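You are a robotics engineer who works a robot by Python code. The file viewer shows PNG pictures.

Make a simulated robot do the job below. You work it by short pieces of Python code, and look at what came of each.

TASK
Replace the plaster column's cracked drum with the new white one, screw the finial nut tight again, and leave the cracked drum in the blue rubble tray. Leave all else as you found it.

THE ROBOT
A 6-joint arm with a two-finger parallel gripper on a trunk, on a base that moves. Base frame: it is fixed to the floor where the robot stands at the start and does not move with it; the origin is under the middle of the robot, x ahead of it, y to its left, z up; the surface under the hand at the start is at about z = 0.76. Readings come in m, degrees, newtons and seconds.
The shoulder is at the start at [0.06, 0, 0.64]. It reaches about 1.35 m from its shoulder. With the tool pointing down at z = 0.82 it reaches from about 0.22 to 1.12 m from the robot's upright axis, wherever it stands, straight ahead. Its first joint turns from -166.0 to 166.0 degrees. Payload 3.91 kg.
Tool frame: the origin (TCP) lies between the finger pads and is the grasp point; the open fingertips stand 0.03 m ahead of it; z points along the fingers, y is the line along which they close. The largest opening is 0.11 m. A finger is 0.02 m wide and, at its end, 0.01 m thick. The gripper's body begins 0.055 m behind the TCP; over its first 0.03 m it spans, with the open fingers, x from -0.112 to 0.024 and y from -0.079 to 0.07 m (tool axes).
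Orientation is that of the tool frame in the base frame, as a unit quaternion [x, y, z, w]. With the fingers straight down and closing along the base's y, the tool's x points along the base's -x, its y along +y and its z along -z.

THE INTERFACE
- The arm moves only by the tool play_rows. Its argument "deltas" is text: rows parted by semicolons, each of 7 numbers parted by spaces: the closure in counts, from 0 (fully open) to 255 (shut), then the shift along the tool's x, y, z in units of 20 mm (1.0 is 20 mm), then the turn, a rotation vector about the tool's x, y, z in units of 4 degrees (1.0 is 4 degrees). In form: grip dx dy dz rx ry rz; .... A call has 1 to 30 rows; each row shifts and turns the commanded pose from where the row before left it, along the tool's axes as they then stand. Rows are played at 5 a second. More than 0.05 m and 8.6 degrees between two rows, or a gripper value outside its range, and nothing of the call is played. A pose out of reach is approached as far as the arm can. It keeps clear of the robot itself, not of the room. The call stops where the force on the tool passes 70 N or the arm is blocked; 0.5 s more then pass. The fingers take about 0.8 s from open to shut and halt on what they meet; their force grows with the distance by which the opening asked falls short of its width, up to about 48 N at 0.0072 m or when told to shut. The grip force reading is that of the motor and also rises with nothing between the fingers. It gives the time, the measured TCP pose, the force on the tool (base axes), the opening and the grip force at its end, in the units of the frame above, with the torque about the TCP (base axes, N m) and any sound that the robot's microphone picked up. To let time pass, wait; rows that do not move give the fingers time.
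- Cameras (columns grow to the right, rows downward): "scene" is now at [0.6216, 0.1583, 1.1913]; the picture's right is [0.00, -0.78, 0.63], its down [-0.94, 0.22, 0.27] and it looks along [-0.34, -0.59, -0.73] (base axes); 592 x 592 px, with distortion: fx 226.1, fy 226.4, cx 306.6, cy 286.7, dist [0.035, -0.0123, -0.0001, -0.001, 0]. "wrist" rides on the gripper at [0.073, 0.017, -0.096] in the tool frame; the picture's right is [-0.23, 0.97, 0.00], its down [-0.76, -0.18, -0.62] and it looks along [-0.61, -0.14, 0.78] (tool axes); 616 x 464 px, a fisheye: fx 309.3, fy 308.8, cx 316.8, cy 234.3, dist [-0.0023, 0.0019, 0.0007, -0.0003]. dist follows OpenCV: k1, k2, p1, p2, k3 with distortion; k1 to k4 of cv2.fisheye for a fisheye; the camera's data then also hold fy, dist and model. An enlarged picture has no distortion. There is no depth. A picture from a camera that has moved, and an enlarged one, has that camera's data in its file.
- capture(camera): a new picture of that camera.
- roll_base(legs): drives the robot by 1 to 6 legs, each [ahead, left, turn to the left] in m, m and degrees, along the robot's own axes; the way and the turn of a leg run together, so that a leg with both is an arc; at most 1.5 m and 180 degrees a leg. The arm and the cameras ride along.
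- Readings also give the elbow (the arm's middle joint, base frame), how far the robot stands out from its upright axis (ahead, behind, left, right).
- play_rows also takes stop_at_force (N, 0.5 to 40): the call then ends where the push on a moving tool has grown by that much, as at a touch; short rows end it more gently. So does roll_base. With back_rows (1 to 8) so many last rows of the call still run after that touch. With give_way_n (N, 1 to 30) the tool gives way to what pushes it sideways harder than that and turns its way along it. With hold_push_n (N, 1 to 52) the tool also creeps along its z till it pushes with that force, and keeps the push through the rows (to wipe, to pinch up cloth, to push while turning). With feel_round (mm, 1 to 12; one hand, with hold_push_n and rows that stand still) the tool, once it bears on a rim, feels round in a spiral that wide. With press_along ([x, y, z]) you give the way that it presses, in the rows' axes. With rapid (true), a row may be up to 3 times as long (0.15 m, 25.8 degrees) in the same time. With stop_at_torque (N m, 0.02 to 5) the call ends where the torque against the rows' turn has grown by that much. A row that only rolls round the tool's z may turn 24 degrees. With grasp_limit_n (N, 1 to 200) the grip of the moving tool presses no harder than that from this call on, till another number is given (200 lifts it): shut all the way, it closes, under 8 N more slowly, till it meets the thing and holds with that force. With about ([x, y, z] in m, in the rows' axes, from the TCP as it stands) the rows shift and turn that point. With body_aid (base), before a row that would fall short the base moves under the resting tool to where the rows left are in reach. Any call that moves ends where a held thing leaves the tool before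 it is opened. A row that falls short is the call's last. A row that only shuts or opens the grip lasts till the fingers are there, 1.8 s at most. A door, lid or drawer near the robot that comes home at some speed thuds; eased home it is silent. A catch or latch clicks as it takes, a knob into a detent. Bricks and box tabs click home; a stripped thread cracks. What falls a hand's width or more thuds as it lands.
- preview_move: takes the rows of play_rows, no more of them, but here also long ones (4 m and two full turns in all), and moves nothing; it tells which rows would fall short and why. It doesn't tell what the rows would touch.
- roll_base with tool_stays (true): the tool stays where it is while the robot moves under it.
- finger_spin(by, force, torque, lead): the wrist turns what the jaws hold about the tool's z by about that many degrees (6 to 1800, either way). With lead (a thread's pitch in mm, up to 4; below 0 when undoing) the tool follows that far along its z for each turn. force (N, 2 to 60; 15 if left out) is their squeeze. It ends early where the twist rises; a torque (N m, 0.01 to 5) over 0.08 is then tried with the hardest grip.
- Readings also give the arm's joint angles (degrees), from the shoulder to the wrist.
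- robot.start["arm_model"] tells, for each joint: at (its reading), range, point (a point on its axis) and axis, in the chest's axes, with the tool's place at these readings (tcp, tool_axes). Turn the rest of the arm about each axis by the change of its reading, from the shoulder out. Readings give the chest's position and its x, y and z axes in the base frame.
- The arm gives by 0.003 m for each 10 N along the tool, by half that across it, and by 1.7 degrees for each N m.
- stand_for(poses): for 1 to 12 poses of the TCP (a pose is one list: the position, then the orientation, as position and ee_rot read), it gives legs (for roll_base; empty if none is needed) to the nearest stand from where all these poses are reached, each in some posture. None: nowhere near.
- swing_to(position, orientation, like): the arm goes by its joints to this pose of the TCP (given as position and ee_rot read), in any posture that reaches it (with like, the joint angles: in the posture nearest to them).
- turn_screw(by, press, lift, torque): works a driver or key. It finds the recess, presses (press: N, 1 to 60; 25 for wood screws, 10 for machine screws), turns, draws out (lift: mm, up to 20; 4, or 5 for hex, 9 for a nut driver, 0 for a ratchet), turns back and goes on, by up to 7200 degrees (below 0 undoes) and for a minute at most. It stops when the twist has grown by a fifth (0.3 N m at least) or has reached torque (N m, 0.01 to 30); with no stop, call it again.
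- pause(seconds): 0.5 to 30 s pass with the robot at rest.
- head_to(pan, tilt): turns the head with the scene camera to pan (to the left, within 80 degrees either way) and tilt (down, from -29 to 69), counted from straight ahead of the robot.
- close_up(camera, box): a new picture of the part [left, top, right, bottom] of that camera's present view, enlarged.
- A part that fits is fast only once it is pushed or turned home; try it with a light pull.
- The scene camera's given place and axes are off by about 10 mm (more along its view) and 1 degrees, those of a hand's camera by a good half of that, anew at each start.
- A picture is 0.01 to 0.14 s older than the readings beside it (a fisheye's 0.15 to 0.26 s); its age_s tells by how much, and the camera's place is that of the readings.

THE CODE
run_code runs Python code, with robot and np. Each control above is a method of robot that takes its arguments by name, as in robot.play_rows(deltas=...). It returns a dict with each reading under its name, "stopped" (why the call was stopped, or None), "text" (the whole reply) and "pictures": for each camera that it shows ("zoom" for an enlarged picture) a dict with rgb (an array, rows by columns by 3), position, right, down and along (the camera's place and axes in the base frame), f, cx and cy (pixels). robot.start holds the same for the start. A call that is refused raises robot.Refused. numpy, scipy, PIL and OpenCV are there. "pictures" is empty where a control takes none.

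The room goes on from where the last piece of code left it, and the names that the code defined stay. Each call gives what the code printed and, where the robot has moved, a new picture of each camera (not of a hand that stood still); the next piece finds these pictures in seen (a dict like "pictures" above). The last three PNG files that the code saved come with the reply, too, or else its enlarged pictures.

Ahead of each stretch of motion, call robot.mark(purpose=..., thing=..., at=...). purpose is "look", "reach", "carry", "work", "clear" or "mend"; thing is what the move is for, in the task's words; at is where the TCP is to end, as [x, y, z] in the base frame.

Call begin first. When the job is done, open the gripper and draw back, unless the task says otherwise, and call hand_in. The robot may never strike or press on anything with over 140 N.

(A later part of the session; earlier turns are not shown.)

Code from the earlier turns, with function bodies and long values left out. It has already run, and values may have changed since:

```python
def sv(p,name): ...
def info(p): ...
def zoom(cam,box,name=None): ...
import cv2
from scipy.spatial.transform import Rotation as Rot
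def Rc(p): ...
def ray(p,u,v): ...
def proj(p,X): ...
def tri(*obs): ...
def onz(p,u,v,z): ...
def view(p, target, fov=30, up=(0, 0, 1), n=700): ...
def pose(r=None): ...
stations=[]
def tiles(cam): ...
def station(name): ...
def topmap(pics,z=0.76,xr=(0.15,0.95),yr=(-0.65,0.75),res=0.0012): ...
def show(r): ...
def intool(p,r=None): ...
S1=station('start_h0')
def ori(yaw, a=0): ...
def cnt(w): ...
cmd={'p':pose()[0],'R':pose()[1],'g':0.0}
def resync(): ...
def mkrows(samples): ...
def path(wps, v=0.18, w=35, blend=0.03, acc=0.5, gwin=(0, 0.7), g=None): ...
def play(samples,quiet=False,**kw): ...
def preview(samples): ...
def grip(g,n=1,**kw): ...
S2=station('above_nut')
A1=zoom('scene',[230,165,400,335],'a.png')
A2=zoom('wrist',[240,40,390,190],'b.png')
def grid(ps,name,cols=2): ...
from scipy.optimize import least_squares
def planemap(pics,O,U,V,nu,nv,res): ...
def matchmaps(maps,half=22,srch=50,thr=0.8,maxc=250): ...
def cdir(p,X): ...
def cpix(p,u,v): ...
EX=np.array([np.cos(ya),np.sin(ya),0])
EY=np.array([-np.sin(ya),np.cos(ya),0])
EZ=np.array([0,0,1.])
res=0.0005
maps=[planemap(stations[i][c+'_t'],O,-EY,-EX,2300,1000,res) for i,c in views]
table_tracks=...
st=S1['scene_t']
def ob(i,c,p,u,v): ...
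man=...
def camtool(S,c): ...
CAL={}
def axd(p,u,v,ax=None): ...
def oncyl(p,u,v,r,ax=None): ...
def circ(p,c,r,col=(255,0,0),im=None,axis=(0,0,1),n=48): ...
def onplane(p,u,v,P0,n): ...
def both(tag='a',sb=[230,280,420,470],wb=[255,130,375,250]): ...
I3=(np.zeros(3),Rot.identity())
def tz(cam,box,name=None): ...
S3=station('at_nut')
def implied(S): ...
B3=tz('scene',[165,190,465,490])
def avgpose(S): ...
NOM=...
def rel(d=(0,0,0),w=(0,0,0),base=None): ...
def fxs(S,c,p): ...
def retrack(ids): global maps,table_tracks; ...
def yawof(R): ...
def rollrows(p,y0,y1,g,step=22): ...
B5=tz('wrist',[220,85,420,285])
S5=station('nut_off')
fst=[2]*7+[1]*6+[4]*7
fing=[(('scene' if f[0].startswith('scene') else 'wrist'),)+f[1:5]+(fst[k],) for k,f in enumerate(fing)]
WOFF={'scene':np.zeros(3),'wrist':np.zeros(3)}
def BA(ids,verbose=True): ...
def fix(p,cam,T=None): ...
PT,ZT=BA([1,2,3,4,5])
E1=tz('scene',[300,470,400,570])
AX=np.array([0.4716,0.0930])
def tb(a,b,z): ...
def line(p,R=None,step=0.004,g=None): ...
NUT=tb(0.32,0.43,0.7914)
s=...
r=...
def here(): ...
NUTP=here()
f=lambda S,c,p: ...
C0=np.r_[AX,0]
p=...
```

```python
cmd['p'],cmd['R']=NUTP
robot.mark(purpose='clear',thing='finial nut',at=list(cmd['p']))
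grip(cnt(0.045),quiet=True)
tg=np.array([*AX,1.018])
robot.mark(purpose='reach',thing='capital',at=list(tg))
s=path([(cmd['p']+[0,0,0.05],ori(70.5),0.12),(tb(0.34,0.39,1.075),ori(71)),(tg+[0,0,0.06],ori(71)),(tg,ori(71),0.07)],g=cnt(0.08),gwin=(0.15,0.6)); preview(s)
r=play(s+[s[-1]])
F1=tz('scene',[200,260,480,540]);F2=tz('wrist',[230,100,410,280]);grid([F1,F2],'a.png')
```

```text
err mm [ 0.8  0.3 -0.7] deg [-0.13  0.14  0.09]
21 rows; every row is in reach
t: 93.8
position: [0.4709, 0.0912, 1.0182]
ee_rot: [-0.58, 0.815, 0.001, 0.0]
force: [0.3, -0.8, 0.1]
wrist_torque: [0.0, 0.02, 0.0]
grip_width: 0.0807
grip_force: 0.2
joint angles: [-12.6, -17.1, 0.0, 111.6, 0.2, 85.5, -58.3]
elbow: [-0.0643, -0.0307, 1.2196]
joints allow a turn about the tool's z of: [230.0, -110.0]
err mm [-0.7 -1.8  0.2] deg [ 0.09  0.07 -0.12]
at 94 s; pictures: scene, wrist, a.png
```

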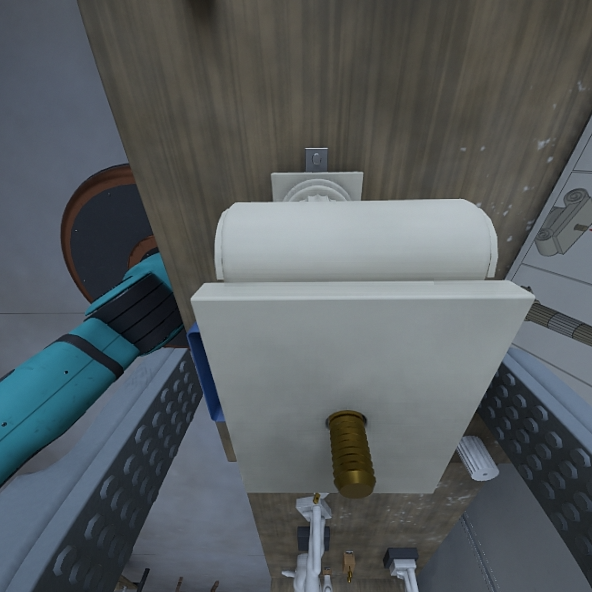

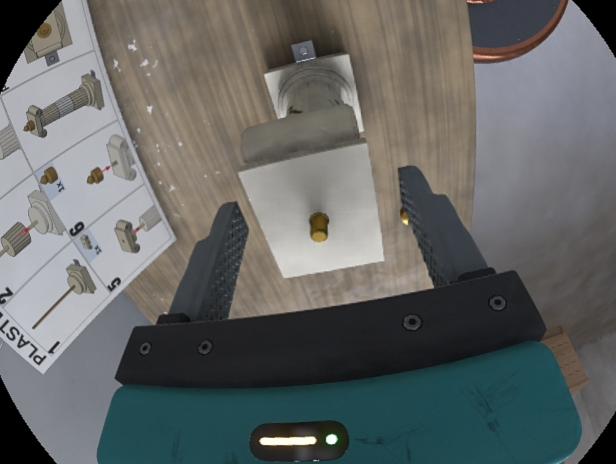

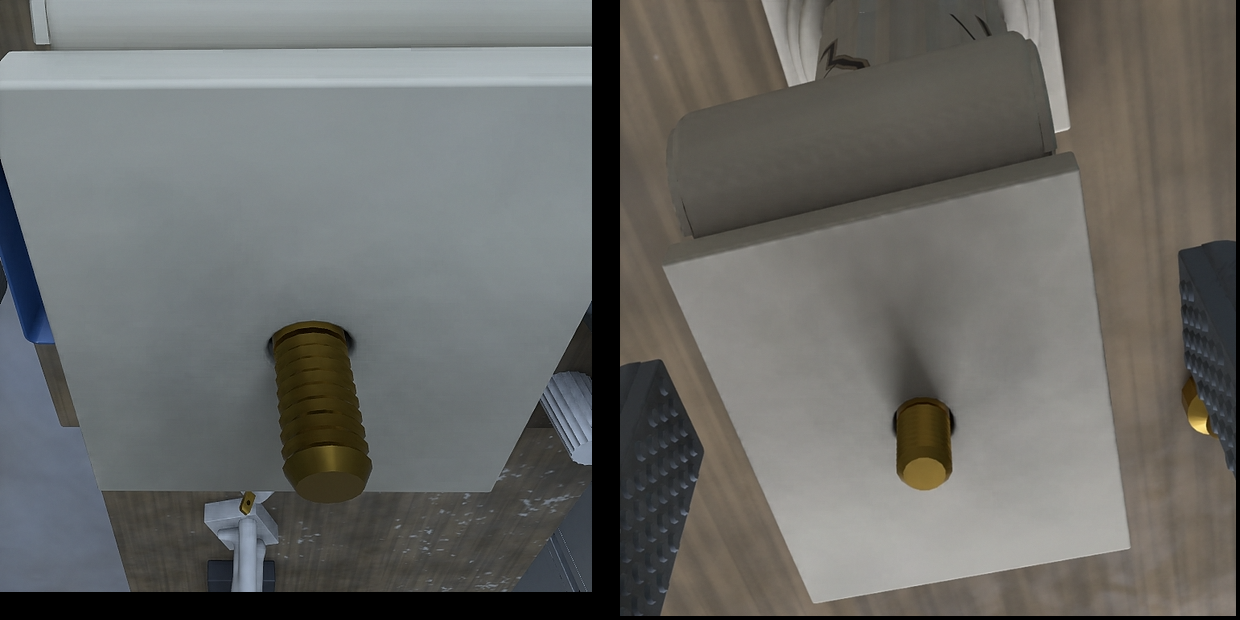

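```python
S6=station('at_capital'); avgpose(S6)
print('rod top tool',tri((F1,329,487),(F2,304,473)),'hole',tri((F1,310,345),(F2,304,424)))
man['rod']=[ob(6,'scene',F1,329,487),ob(6,'wrist',F2,304,473)]
man['ab+-']+=[ob(6,'wrist',F2,44,267),ob(6,'scene',F1,491,491)]; man['ab--']+=[ob(6,'wrist',F2,458,171),ob(6,'scene',F1,102,490)]
man['ab++']+=[ob(6,'wrist',F2,194,603)]; man['ab-+']+=[ob(6,'wrist',F2,509,548)]
retrack([1,2,3,4,5,6]); PT,ZT_=BA([1,2,3,4,5,6])
print(S6['fit'][0],yawof(S6['fit'][1]),S6['fit'][1].apply([0,0,1]))
AX=PT['rod'][:2].copy()
p=f(S6,'wrist',F2); print('rod r',axd(p,277,465),axd(p,332,465),'hole',onz(p,272,424,1.0036),onz(p,336,424,1.0036))
p=f(S6,'scene',F1); print('rod r',axd(p,282,466),axd(p,373,466),'hole',onz(p,265,345,1.0036),onz(p,356,345,1.0036),'top flat',axd(p,294,487),axd(p,365,487))
G1=zoom('scene',[445,425,510,490],'a.png')
```

```text
rod top tool (array([-0.0013, -0.0006,  0.0021]), [0.0001, 0.0001]) hole (array([-0.0018, -0.0006,  0.0143]), [0.0001, 0.0001])
Traceback (most recent call last):
  File "code27", line 6, in <module>
    retrack([1,2,3,4,5,6]); PT,ZT_=BA([1,2,3,4,5,6])
    ~~~~~~~^^^^^^^^^^^^^^^
  File "code20", line 64, in retrack
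    maps=[planemap([fxs(stations[i],c,p) for p in stations[i][c+'_t']],OM,-EY,-EX,2300,1000,res) for i,c in views]
                    ~~~^^^^^^^^^^^^^^^^^
  File "code20", line 59, in fxs
    def fxs(S,c,p): return fix(p,S['ck'][c],S.get('fit',S['pose']))
                                 ~^^^^^^
KeyError: 'ck'
at 94 s; pictures: 231_zoom.png, 232_zoom.png, 233_zoom.png
```

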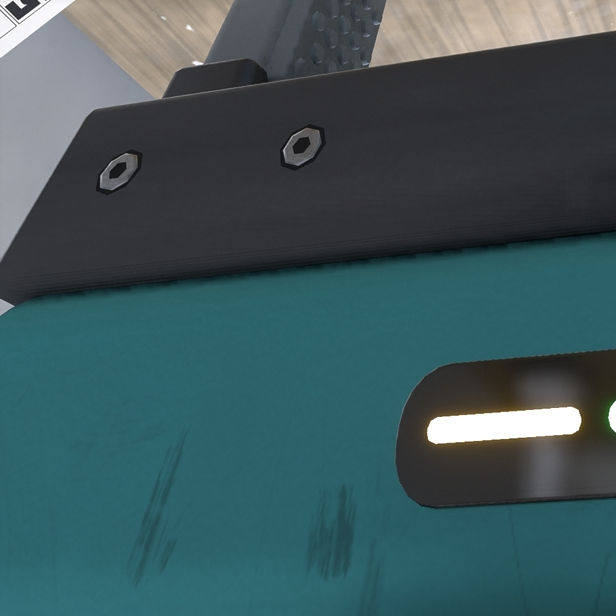

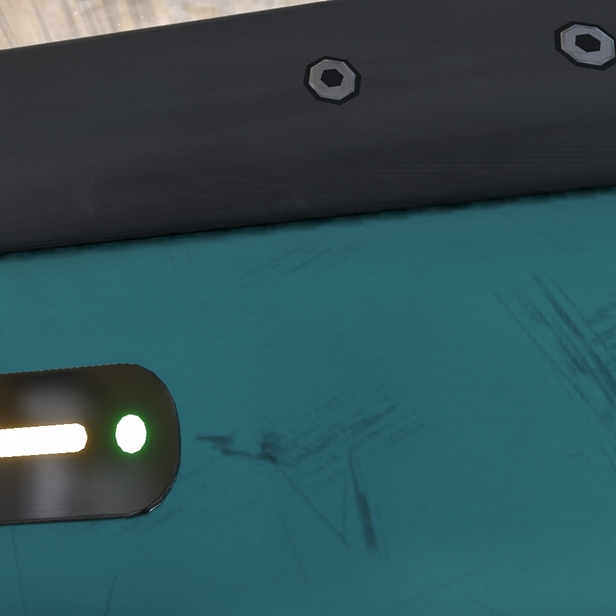

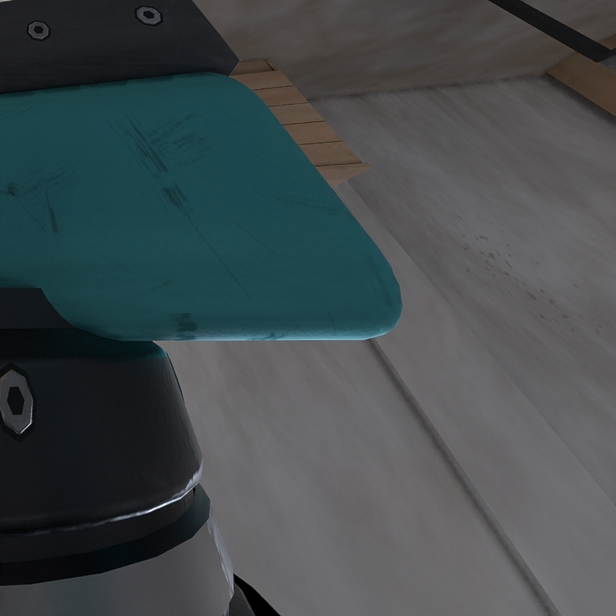

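```python
def fxs(S,c,p): return fix(p,c,S.get('fit',S['pose']))
retrack([1,2,3,4,5,6]); PT,ZT_=BA([1,2,3,4,5,6])
print(S6['fit'][0],yawof(S6['fit'][1]),S6['fit'][1].apply([0,0,1]))
AX=PT['rod'][:2].copy()
p=f(S6,'wrist',F2); print('rod r',axd(p,277,465),axd(p,332,465),'hole',onz(p,272,424,1.0036),onz(p,336,424,1.0036))
p=f(S6,'scene',F1); print('rod r',axd(p,282,466),axd(p,373,466),'hole',onz(p,265,345,1.0036),onz(p,356,345,1.0036),'top flat',axd(p,294,487),axd(p,365,487))
G1=zoom('scene',[445,425,510,490],'a.png')
```

```text
n 166 med res 0.27531555489906073 man [0.6 0.9 1.6 0.4 0.4 2.7 0.2 0.8 0.2 0.8 1.1 2.3 1.3 0.5 0.4 0.5 0.7 0.6 1.2 0.7 0.9 1.6 0.4 1.2 0.2 2.4 0.2 1.4 0.2 0.8 0.8 0.3 0.3 1.6 0.4 1.2 2.1 1.1 0.4
 0.8 0.1 0.1 0.6 0.8 0.5 0.4 0.1 0.4 0.4 0.  0.  0.1 0.3] fing [1.5 0.6 1.3 0.5 0.5 1.7 0.5 0.4 0.6 1.9 0.6 1.7 0.8 1.1 0.7 1.2 1.  0.7 0.2 1.1]
obs per view [[68, 109], [101, 125], [85, 96], [59, 125], [49, 138], [9, 49]]
scene [ 1.9  6.4  8.4 -4.2 -8.9  4.4] sd [0.2 0.1 2.  0.5 0.9 1.3]
wrist [ 9.5  1.  -5.9 -4.1  3.9  4.9] sd [0.2 0.2 2.1 0.5 1.  1.2]
W [-1.9 -1.3  0.8  0.1 -0.1 -1.1] sd [0.1 0.1 1.9 0.1 0.1 1.9]
pose corr [[ 0.5  0.   0.2 -0.3 -0.1 -0. ]
 [ 0.3  0.  -0.7 -0.3 -0.1 -0.5]
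 [ 0.1 -0.6  0.1  0.1  0.7  0. ]
 [-0.3  0.5  0.1  1.4 -0.4  0.2]
 [-0.5  0.3  0.4 -0.  -0.2  0.5]
 [-0.2 -0.2 -0.  -0.4 -0.2 -0.4]]
zt,h,d,ztip [0.7595 0.0095 0.0007 0.03  ] [0.001  0.0001 0.0001 0.0007]
tip [0.4717 0.0931 1.0366] [0.3 0.3 0.7]
ab++ [0.5085 0.1156 1.0038] [0.3 0.3 0.8]
ab+- [0.487  0.0527 1.0038] [0.3 0.3 0.7]
ab-+ [0.4563 0.1339 1.0036] [0.3 0.3 0.7]
ab-- [0.4346 0.0702 1.0037] [0.3 0.3 0.8]
sc+ [0.4903 0.1478 0.7661] [0.5 0.5 1.8]
sc- [0.4526 0.0387 0.765 ] [0.5 0.6 2.3]
newhole [ 0.6225 -0.4514  0.8154] [2.8 7.8 4.4]
tip2 [0.4717 0.0929 1.0418] [0.4 0.3 0.7]
rod [0.4714 0.0928 1.0159] [0.3 0.4 0.7]
[0.47036725 0.09185803 1.01799946] 70.84902131214184 [-0.00098326  0.00293055 -0.99999522]
rod r (0.0037, 1.0141) (0.0041, 1.0145) hole [0.4755 0.0909 1.0036] [0.4674 0.096  1.0036]
rod r (0.0039, 1.0143) (0.0041, 1.0148) hole [0.467  0.0947 1.0036] [0.4764 0.0915 1.0036] top flat (0.003, 1.0158) (0.0031, 1.0161)
at 94 s; pictures: a.png
```

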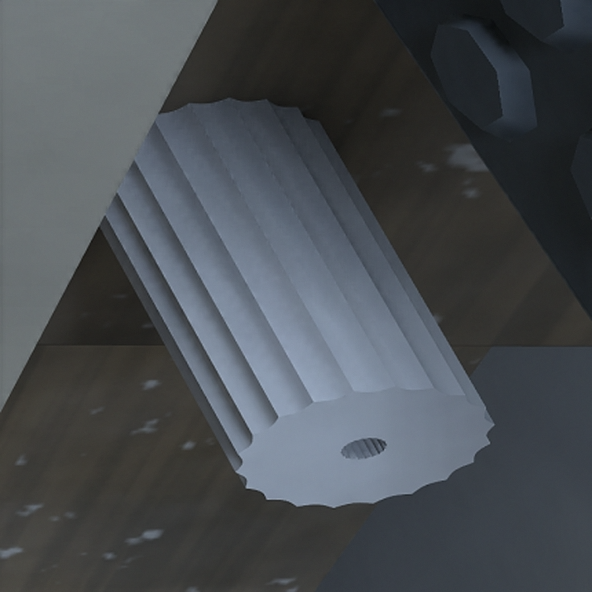

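```python
AX=np.array([0.4715,0.0929]); ROD=np.array([*AX,1.0159])
cmd['p'],cmd['R']=S6['fit']
tg=np.array([*AX,1.018])
r=play([(tg,ori(71),cnt(0.07)),(tg,ori(71),cnt(0.063)),(tg,ori(71),255)],grasp_limit_n=20)
CAPP=tb(0.41,0.43,0.806)
robot.mark(purpose='carry',thing='capital',at=list(CAPP))
if 0.05<r['grip_width']<0.06:
    CAPG=here(); H1=tz('wrist',[230,100,410,280]); H2=tz('scene',[200,260,480,540])
    r=play(path([(tg+[0,0,0.058],ori(71),0.04)]))
    H3=tz('wrist',[230,100,410,280]); H4=tz('scene',[200,260,480,540]); grid([H1,H2,H3,H4],'a.png')
```

```text
t: 95.6
position: [0.4726, 0.0921, 1.017]
ee_rot: [-0.58, 0.815, 0.001, -0.001]
force: [-0.3, 0.5, 0.1]
mean force: [-0.27, 0.06, 0.22]
wrist_torque: [-0.01, 0.01, 0.0]
grip_width: 0.0558
grip_force: 14.7
joint angles: [-12.7, -17.0, 0.0, 111.4, 0.1, 85.6, -58.1]
elbow: [-0.0629, -0.0286, 1.2215]
joints allow a turn about the tool's z of: [230.0, -110.0]
err mm [ 1.1 -0.8 -1. ] deg [ 0.03  0.16 -0.12]
t: 98.0
position: [0.4717, 0.0945, 1.0756]
ee_rot: [-0.58, 0.815, 0.001, -0.001]
force: [0.2, 0.6, -0.7]
wrist_torque: [0.0, 0.0, 0.0]
grip_width: 0.0558
grip_force: 19.1
joint angles: [-12.9, -16.6, 0.0, 105.1, 0.1, 91.6, -58.0]
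elbow: [-0.0627, -0.0262, 1.2198]
joints allow a turn about the tool's z of: [230.0, -110.0]
err mm [ 0.2  1.6 -0.4] deg [ 0.03  0.16 -0.12]
at 98 s; pictures: scene, wrist, a.png
```

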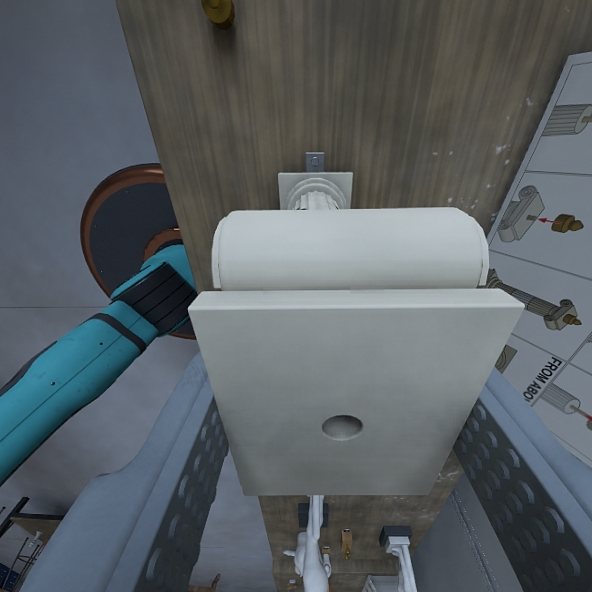

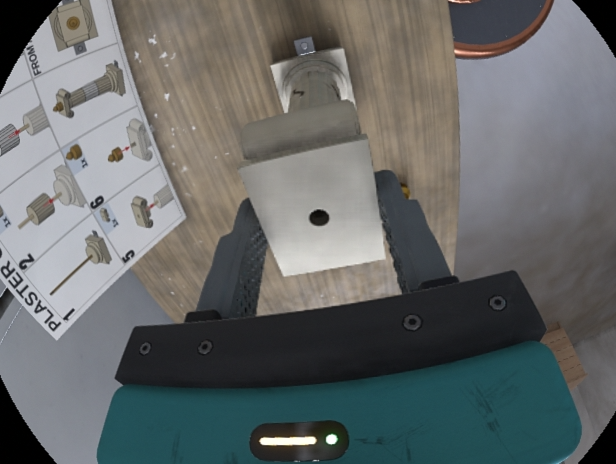

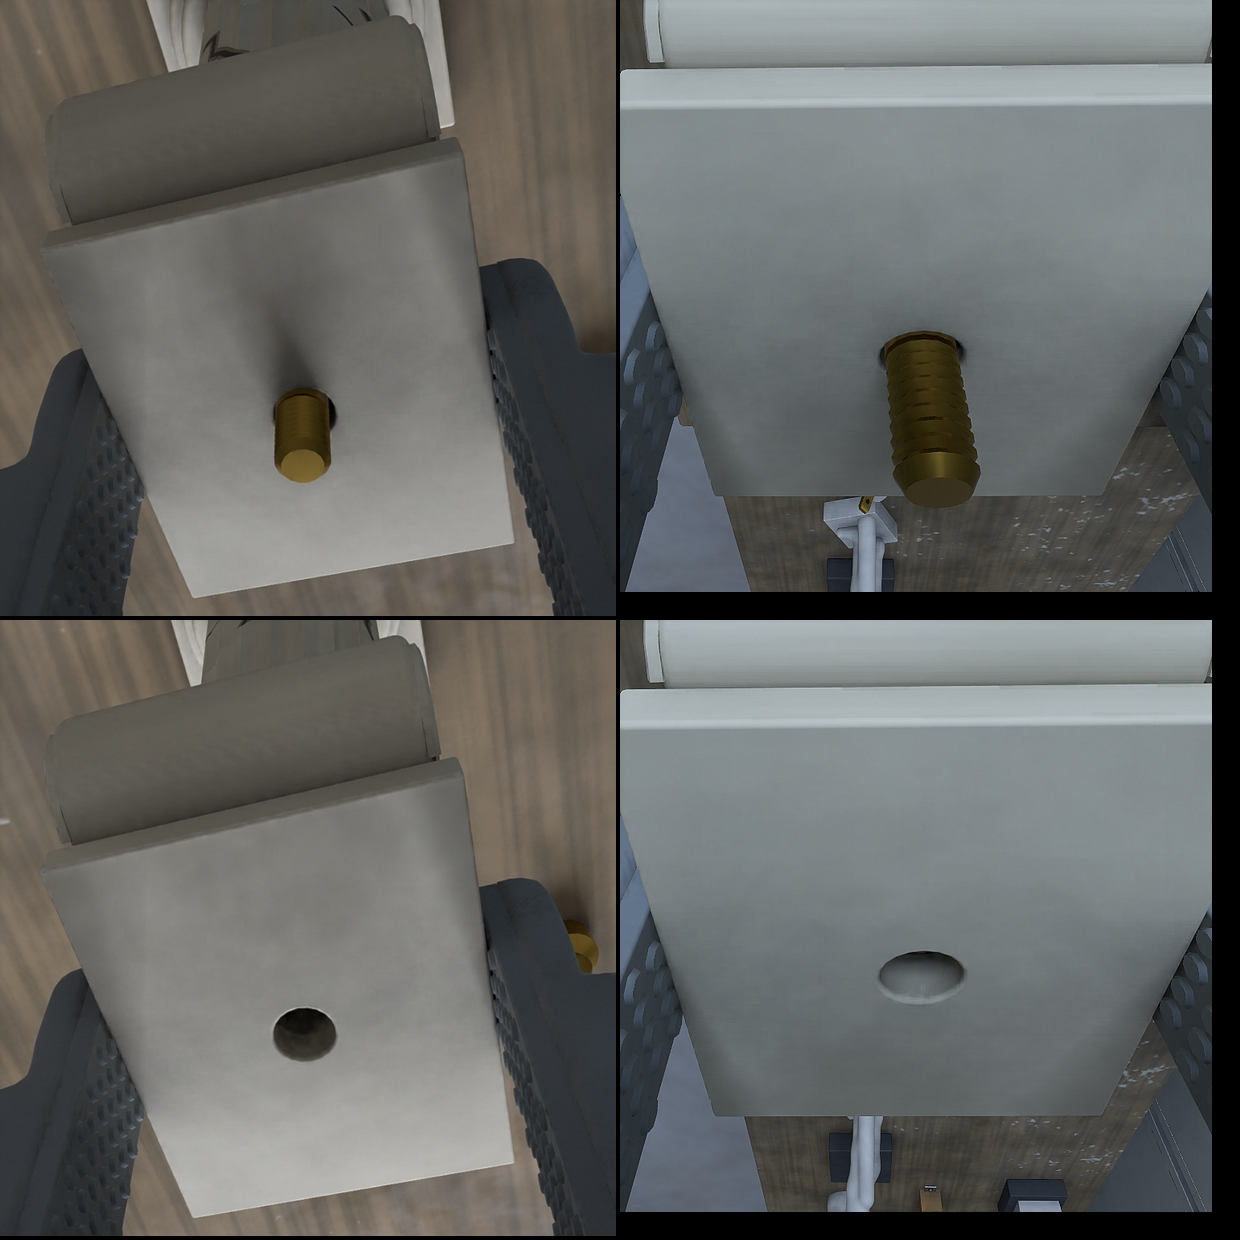

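```python
print('cap hole in tool',tri((H3,305,414),(H4,301,357)))
s=path([(cmd['p']+[0,0,0.012],ori(71),0.05),(tb(0.41,0.41,1.08),ori(71)),(CAPP+[0,0,0.08],ori(71)),(CAPP+[0,0,0.014],ori(71),0.1)]); preview(s)
r=play(s,quiet=True)
if not r['stopped']:
    r=play(line(cmd['p']-[0,0,0.026],step=0.002),stop_at_force=3)
CAPT=here(); print(CAPT[0])
H5=tz('wrist',[230,100,410,280]); H6=tz('scene',[200,260,480,540]); grid([H5,H6],'a.png')
```

```text
cap hole in tool (array([0.0001, 0.0001, 0.0141]), [0.0, 0.0])
18 rows; every row is in reach
err mm [ 1.4  0.6 -0.4] deg [-0.04  0.25 -0.06]
STOPPED stopped in row 10: the force on the tool changed by as much as was asked; the commanded pose now lies on the row's line, as far along as the tool got
t: 105.1
position: [0.5284, 0.2721, 0.8056]
ee_rot: [-0.58, 0.814, 0.001, -0.002]
force: [-1.4, -0.4, -0.9]
wrist_torque: [0.01, -0.02, -0.02]
grip_width: 0.0558
grip_force: 18.8
joint angles: [-30.2, -0.8, 0.0, 119.3, 0.1, 61.5, -40.7]
elbow: [0.0922, 0.0197, 1.2345]
joints allow a turn about the tool's z of: [210.0, -130.0]
stopped in row 10: the force on the tool changed by as much as was asked; the commanded pose now lies on the row's line, as far along as the tool got
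err mm [0. 0. 0.] deg [0. 0. 0.]
[0.52888333 0.27208112 0.80578541]
at 105 s; pictures: scene, wrist, a.png
```

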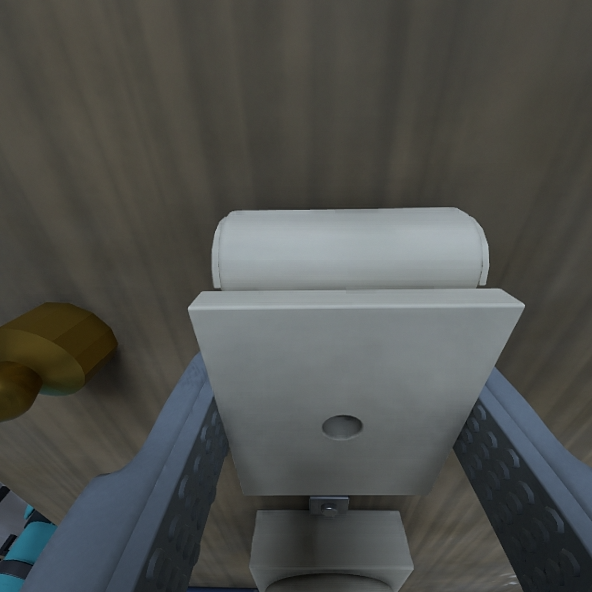

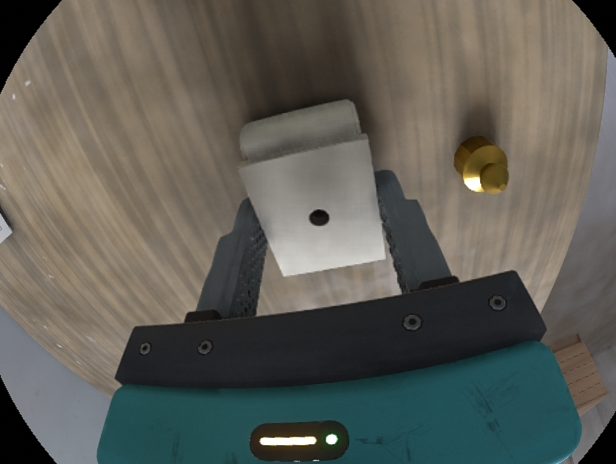

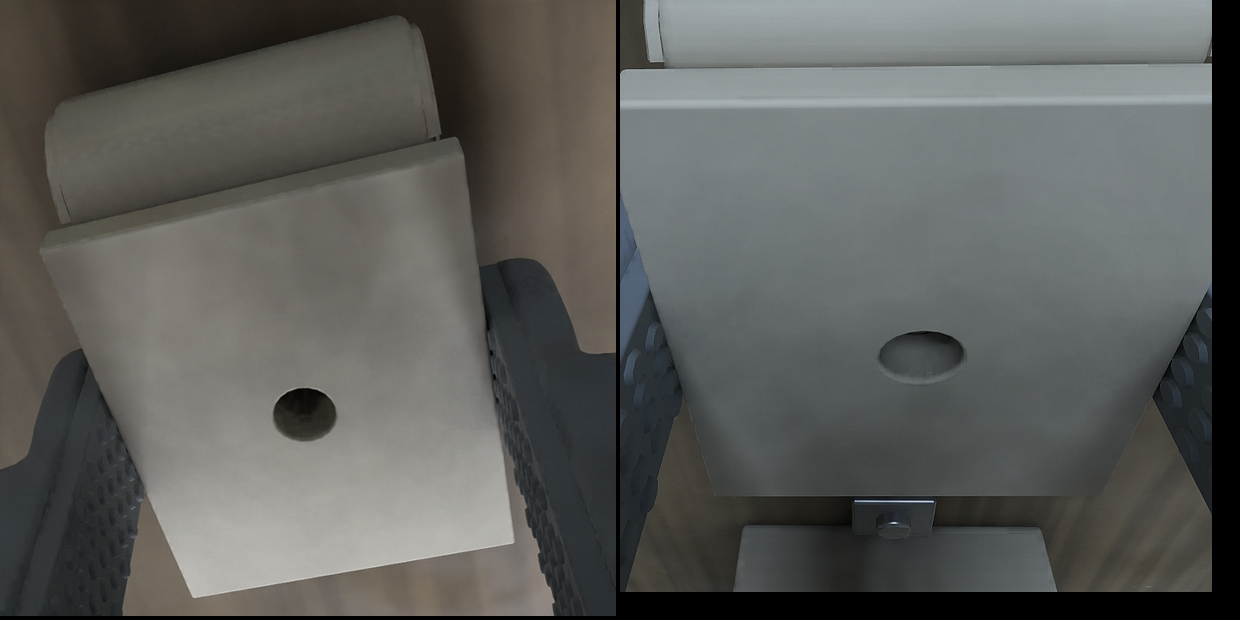

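```python
cmd['p'],cmd['R']=CAPT
robot.mark(purpose='clear',thing='capital',at=list(cmd['p']))
grip(cnt(0.075),quiet=True)
tg=np.array([*AX,1.0])
robot.mark(purpose='reach',thing='top drum',at=[*AX,0.982])
s=path([(cmd['p']+[0,0,0.05],ori(71),0.12),(tb(0.41,0.38,1.075),ori(15)),(tg+[0,0,0.075],ori(-22)),(tg,ori(-28),0.08)]); preview(s)
r=play(s+[s[-1]])
F1=tz('scene',[200,260,480,540]);F2=tz('wrist',[230,100,410,280]);grid([F1,F2],'a.png')
```

```text
err mm [-0.8  0.7 -0.6] deg [-0.16 -0.36  0.07]
23 rows; every row is in reach
t: 111.6
position: [0.4699, 0.0962, 0.9999]
ee_rot: [0.239, 0.971, -0.002, 0.001]
force: [-0.2, -0.8, 0.3]
wrist_torque: [0.0, -0.02, -0.02]
grip_width: 0.0748
grip_force: 0.1
joint angles: [-13.2, -17.2, 0.0, 113.5, -0.3, 83.6, 41.0]
elbow: [-0.0686, -0.0295, 1.2175]
joints allow a turn about the tool's z of: [130.0, -210.0]
err mm [-1.6  3.3 -0.1] deg [-0.25 -0.06  0.34]
at 112 s; pictures: scene, wrist, a.png
```

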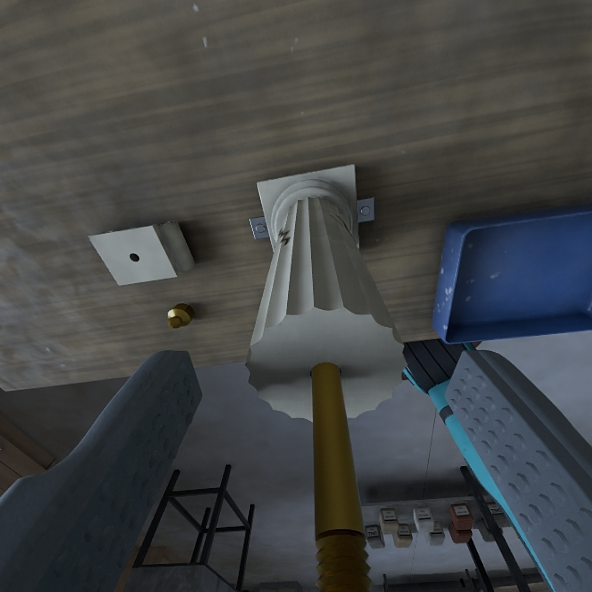

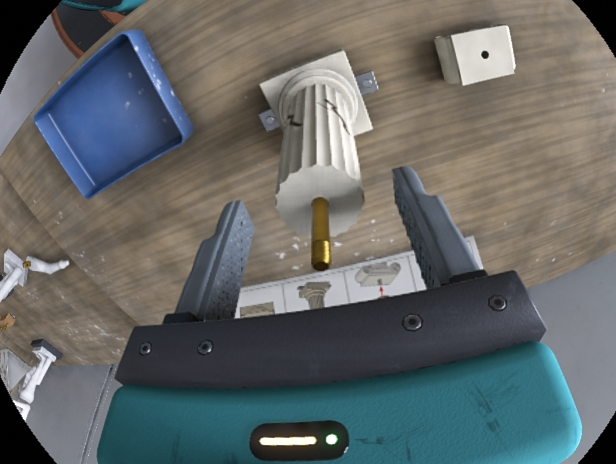

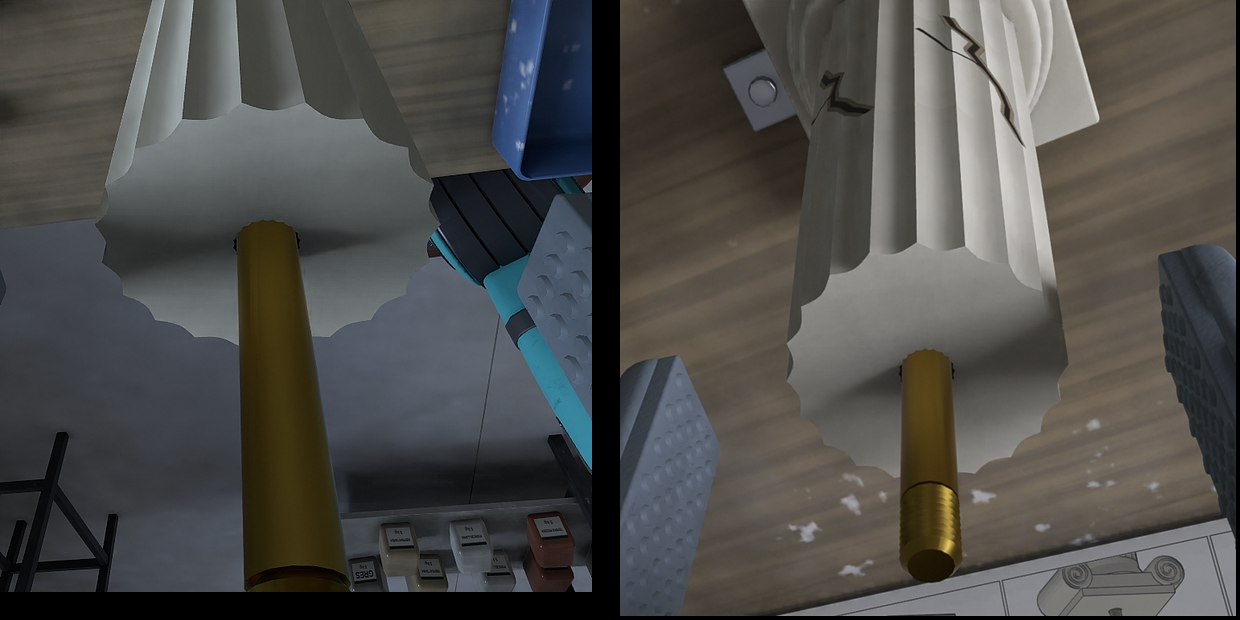

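```python
OM=0.70*EX+0.80*EY+0.7595*EZ
retrack([1,2,3,4,5,6])
REFV=[(i,c) for i in [1,2,3,4,5,6] for c in('scene','wrist')]
FEAT=[]
for t in table_tracks:
    if len(t)<3: continue
    Xs=[]
    for i,c,d in t:
        p=fxs(stations[i],c,stations[i][c]); D=Rc(p)@d; Xs.append(p['position']+D*(0.7595-p['position'][2])/D[2])
    Xs=np.array(Xs); X=np.median(Xs,0)
    if np.abs(Xs-X).max()>0.0012: continue
    m=maps[REFV.index(t[0][:2])][0]; u,v=int(round((OM-Xs[0])@EY/res)),int(round((OM-Xs[0])@EX/res))
    FEAT.append((X,m[v-22:v+23,u-22:u+23].copy(),u,v))
print(len(FEAT))
def qtiles():
    out={'scene':[],'wrist':[]}
    for y in (0,196,392):
        for x in (0,196,392): out['scene'].append(zoom('scene',[x,y,x+200,y+200]))
    for y in (0,147):
        for x in (0,149,297,446): out['wrist'].append(zoom('wrist',[x,y,x+170,y+170]))
    return out
def localize(extra=()):
    T0=here(); tl=qtiles(); obs=[]
    for c in tl:
        ps=[fix(p,c,T0) for p in tl[c]]; B,tb_=planemap(ps,OM,-EY,-EX,2300,1000,res)
        for X,T,u,v in FEAT:
            if tb_[v,u]<0 or T.shape!=(45,45): continue
            u0,v0=max(0,u-36),max(0,v-36); cc=cv2.matchTemplate(B[v0:v+37,u0:u+37],T,cv2.TM_CCOEFF_NORMED); _,mv,_,(i,j)=cv2.minMaxLoc(cc)
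            if mv<0.75 or i<1 or j<1 or i>=cc.shape[1]-1 or j>=cc.shape[0]-1: continue
            di=0.5*(cc[j,i-1]-cc[j,i+1])/(cc[j,i-1]-2*cc[j,i]+cc[j,i+1]); dj=0.5*(cc[j-1,i]-cc[j+1,i])/(cc[j-1,i]-2*cc[j,i]+cc[j+1,i])
            obs.append((c,cdir(ps[0],OM-EY*(u0+i+di+22)*res-EX*(v0+j+dj+22)*res),X,0.001))
    obs+=[(c,cpix(p,u,v),np.array(X),0.0012) for c,p,u,v,X in extra]
    def mk(x): return T0[0]+x[:3],Rot.from_rotvec(x[3:])*T0[1]
    def fn(x):
        cs={c:fix({},c,mk(x)) for c in tl}
        return np.r_[np.ravel([(cdir(cs[c],X)-d)/s for c,d,X,s in obs]),x[:3]/0.0006,x[3:]/0.001]
    s=least_squares(fn,np.zeros(6),x_scale=0.001,loss='soft_l1'); sd=np.sqrt(np.diag(np.linalg.inv(s.jac.T@s.jac)))
    T=mk(s.x); print('loc n',len(obs),'med',np.median(np.abs(s.fun)).round(2),'corr',(s.x*1000).round(1),'sd',(sd*1000).round(2),'\n P',T[0].round(4),'yaw',round(yawof(T[1]),2),'z axis',T[1].apply([0,0,1]).round(4))
    return T
T=localize()
g1,g2=fix(F1,'scene',T),fix(F2,'wrist',T)
X,e=tri((g1,266,244),(g2,308,372)); print('top hole',X,e,'rod',onz(g2,311,565,1.0159))
for p,u,v in((g1,241,101),(g1,305,101),(g1,182,118),(g1,362,117),(g2,297,243),(g2,346,247),(g1,95,223)):
    d=onz(p,u,v,X[2])-X; print(round(np.linalg.norm(d),4),round(np.degrees(np.arctan2(d[1],d[0])),1))
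J1=fix(zoom('wrist',[275,75,365,165]),'wrist',T); J2=fix(zoom('scene',[255,185,385,315]),'scene',T); grid([J1,J2],'a.png')
```

```text
230
loc n 230 med 0.35 corr [ 0.1 -1.1  0.7 -0.5 -0.7 -0.3] sd [0.13 0.09 0.06 0.21 0.47 0.11] 
 P [0.4694 0.0946 1.    ] yaw -27.75 z axis [ 0.0016 -0.0052 -1.    ]
top hole [0.4713 0.0935 0.9716] [0.0004, 0.0004] rod [0.471  0.094  1.0159]
0.0231 -20.0
0.0232 -37.8
0.0229 -2.0
0.0232 -55.4
0.0228 142.7
0.0228 124.5
0.0227 52.2
at 112 s; pictures: a.png
```

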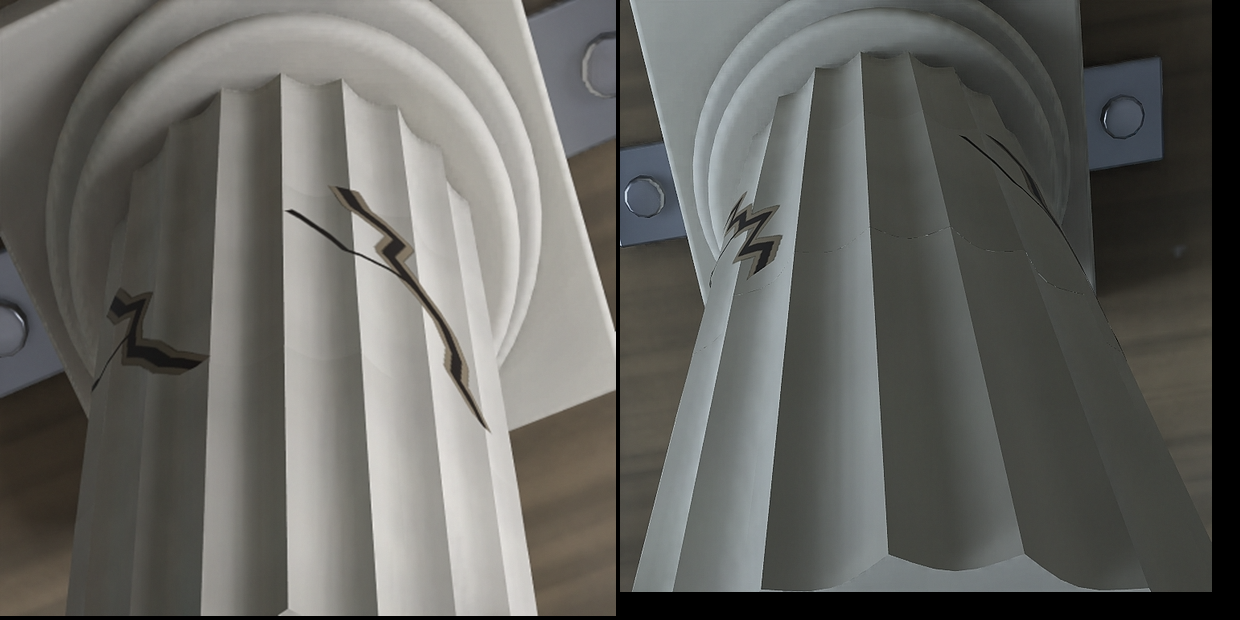

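```python
print(onz(J2,24,197,0.7655),onz(J2,502,117,0.7655),onz(g2,142,92,0.7655),'joint',oncyl(J2,250,226,0.0244),oncyl(J1,285,345,0.0244),oncyl(J1,283,180,0.0257))
cmd['p'],cmd['R']=T
tg=np.array([0.4712,0.0937,0.979])
r=play(line(tg,ori(-28.6),step=0.004,g=cnt(0.062)),stop_at_force=6)
if not r['stopped']:
    r=grip(255)
    F1=tz('scene',[180,290,480,590]);F2=tz('wrist',[225,120,415,310]);grid([F1,F2],'a.png')
```

```text
[0.4907 0.1475 0.7655] [0.4534 0.0382 0.7655] [0.4526 0.0389 0.7655] joint [0.4946 0.0851 0.9135] [0.4523 0.108  0.9124] [0.4513 0.1087 0.8523]
t: 113.2
position: [0.4722, 0.093, 0.9788]
ee_rot: [0.249, 0.969, 0.001, 0.0]
force: [0.4, -0.3, -0.5]
wrist_torque: [0.06, 0.01, -0.01]
grip_width: 0.0631
grip_force: 0.1
joint angles: [-12.7, -16.9, 0.0, 115.4, 0.1, 81.4, 41.5]
elbow: [-0.0656, -0.0302, 1.222]
joints allow a turn about the tool's z of: [130.0, -210.0]
err mm [ 1.  -0.7 -0.2] deg [ 0.11 -0.03 -0.22]
t: 115.0
position: [0.4722, 0.0928, 0.9789]
ee_rot: [0.249, 0.969, 0.003, 0.0]
force: [-0.7, 1.0, 1.4]
mean force: [0.06, 0.2, 0.23]
wrist_torque: [0.03, -0.04, -0.01]
grip_width: 0.046
grip_force: 17.9
joint angles: [-12.6, -16.9, 0.0, 115.4, 0.3, 81.3, 41.4]
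elbow: [-0.0656, -0.0302, 1.222]
joints allow a turn about the tool's z of: [130.0, -210.0]
err mm [ 1.  -0.9 -0.1] deg [ 0.33 -0.08 -0.22]
at 115 s; pictures: scene, wrist, a.png
```

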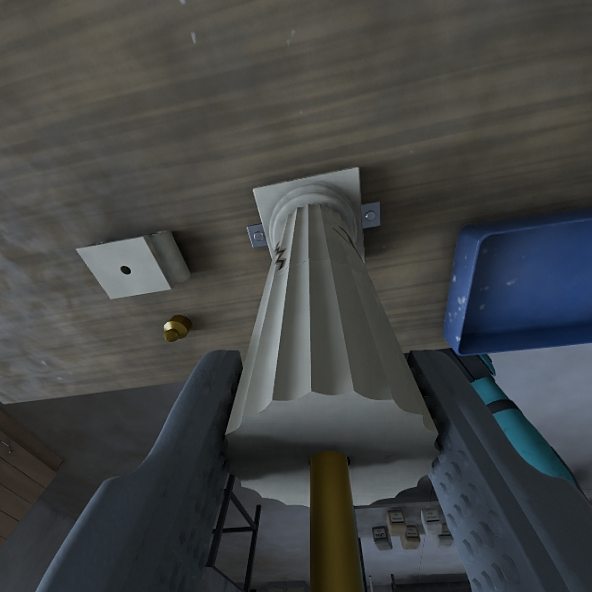

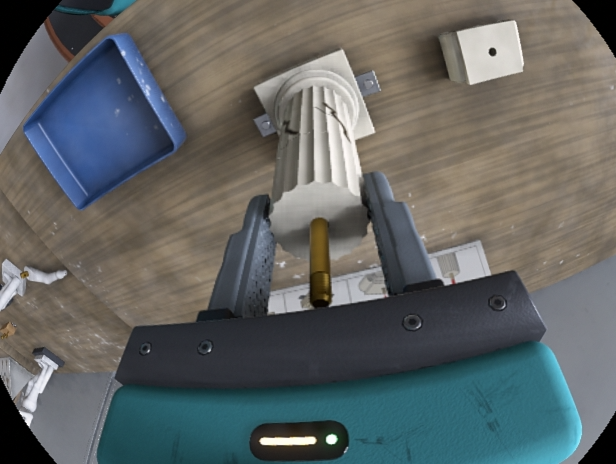

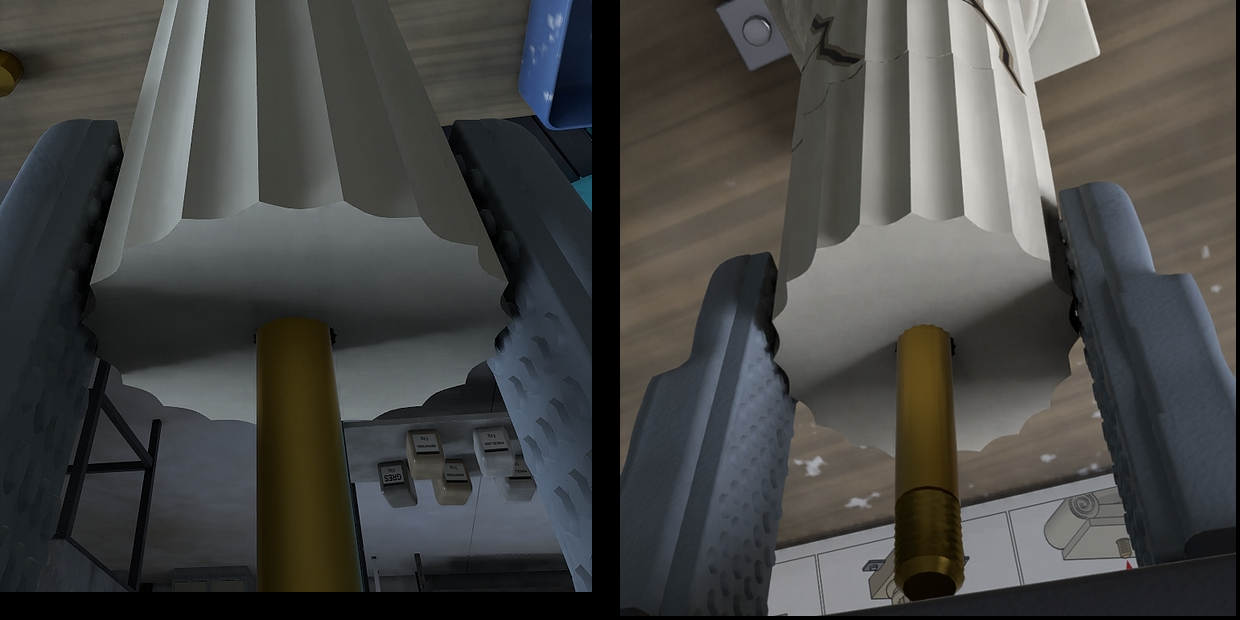

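```python
TOPG=localize(); print('hole in tool',tri((F1,295,340),(F2,306,349)))
TOPP=tb(0.495,0.43,0.825)
robot.mark(purpose='carry',thing='top drum',at=list(TOPP))
r=play(line(cmd['p']+[0,0,0.112],step=0.005),stop_at_force=15)
if not r['stopped']:
    K1=tz('scene',[180,290,480,590]);K2=tz('wrist',[225,120,415,310])
    s=path([(cmd['p']+[0,0,0.012],cmd['R'],0.05),(tb(0.485,0.41,1.095),cmd['R']),(TOPP+[0,0,0.08],cmd['R']),(TOPP+[0,0,0.011],cmd['R'],0.1)]); preview(s)
    r=play(s,quiet=True)
    if not r['stopped']:
        r=play(line(cmd['p']-[0,0,0.02],step=0.002),stop_at_force=3)
    TOPT=here(); print(TOPT[0])
    K3=tz('scene',[180,290,480,590]);K4=tz('wrist',[225,120,415,310]); grid([K1,K2,K3,K4],'a.png')
```

```text
loc n 212 med 0.59 corr [ 0.7  0.3  0.9 -3.6 -0.3  1. ] sd [0.13 0.1  0.07 0.28 0.54 0.13] 
 P [0.4724 0.0931 0.9798] yaw -28.81 z axis [ 0.0012  0.0011 -1.    ]
hole in tool (array([0.0003, 0.0002, 0.0075]), [0.0001, 0.0001])
t: 120.0
position: [0.4705, 0.0925, 1.0909]
ee_rot: [0.249, 0.969, 0.002, -0.001]
force: [0.6, 0.0, -1.3]
wrist_torque: [0.01, -0.01, 0.0]
grip_width: 0.046
grip_force: 18.1
joint angles: [-12.6, -16.6, 0.0, 103.6, 0.2, 92.9, 41.4]
elbow: [-0.0615, -0.0268, 1.2201]
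joints allow a turn about the tool's z of: [130.0, -210.0]
err mm [-0.7 -1.2 -0.1] deg [ 0.25  0.05 -0.22]
18 rows; every row is in reach
err mm [1.  0.7 0.6] deg [ 0.25  0.05 -0.22]
STOPPED stopped in row 11: the force on the tool changed by as much as was asked; the commanded pose now lies on the row's line, as far along as the tool got
t: 127.0
position: [0.6107, 0.2437, 0.8228]
ee_rot: [0.249, 0.969, 0.002, -0.001]
force: [0.2, -0.2, -1.2]
wrist_torque: [0.0, -0.04, 0.0]
grip_width: 0.046
grip_force: 17.2
joint angles: [-24.0, 3.8, 0.0, 112.1, 0.2, 63.8, 52.7]
elbow: [0.1379, 0.0317, 1.2273]
joints allow a turn about the tool's z of: [120.0, -220.0]
stopped in row 11: the force on the tool changed by as much as was asked; the commanded pose now lies on the row's line, as far along as the tool got
err mm [0. 0. 0.] deg [0. 0. 0.]
[0.60997304 0.24473876 0.82245484]
at 127 s; pictures: scene, wrist, a.png
```

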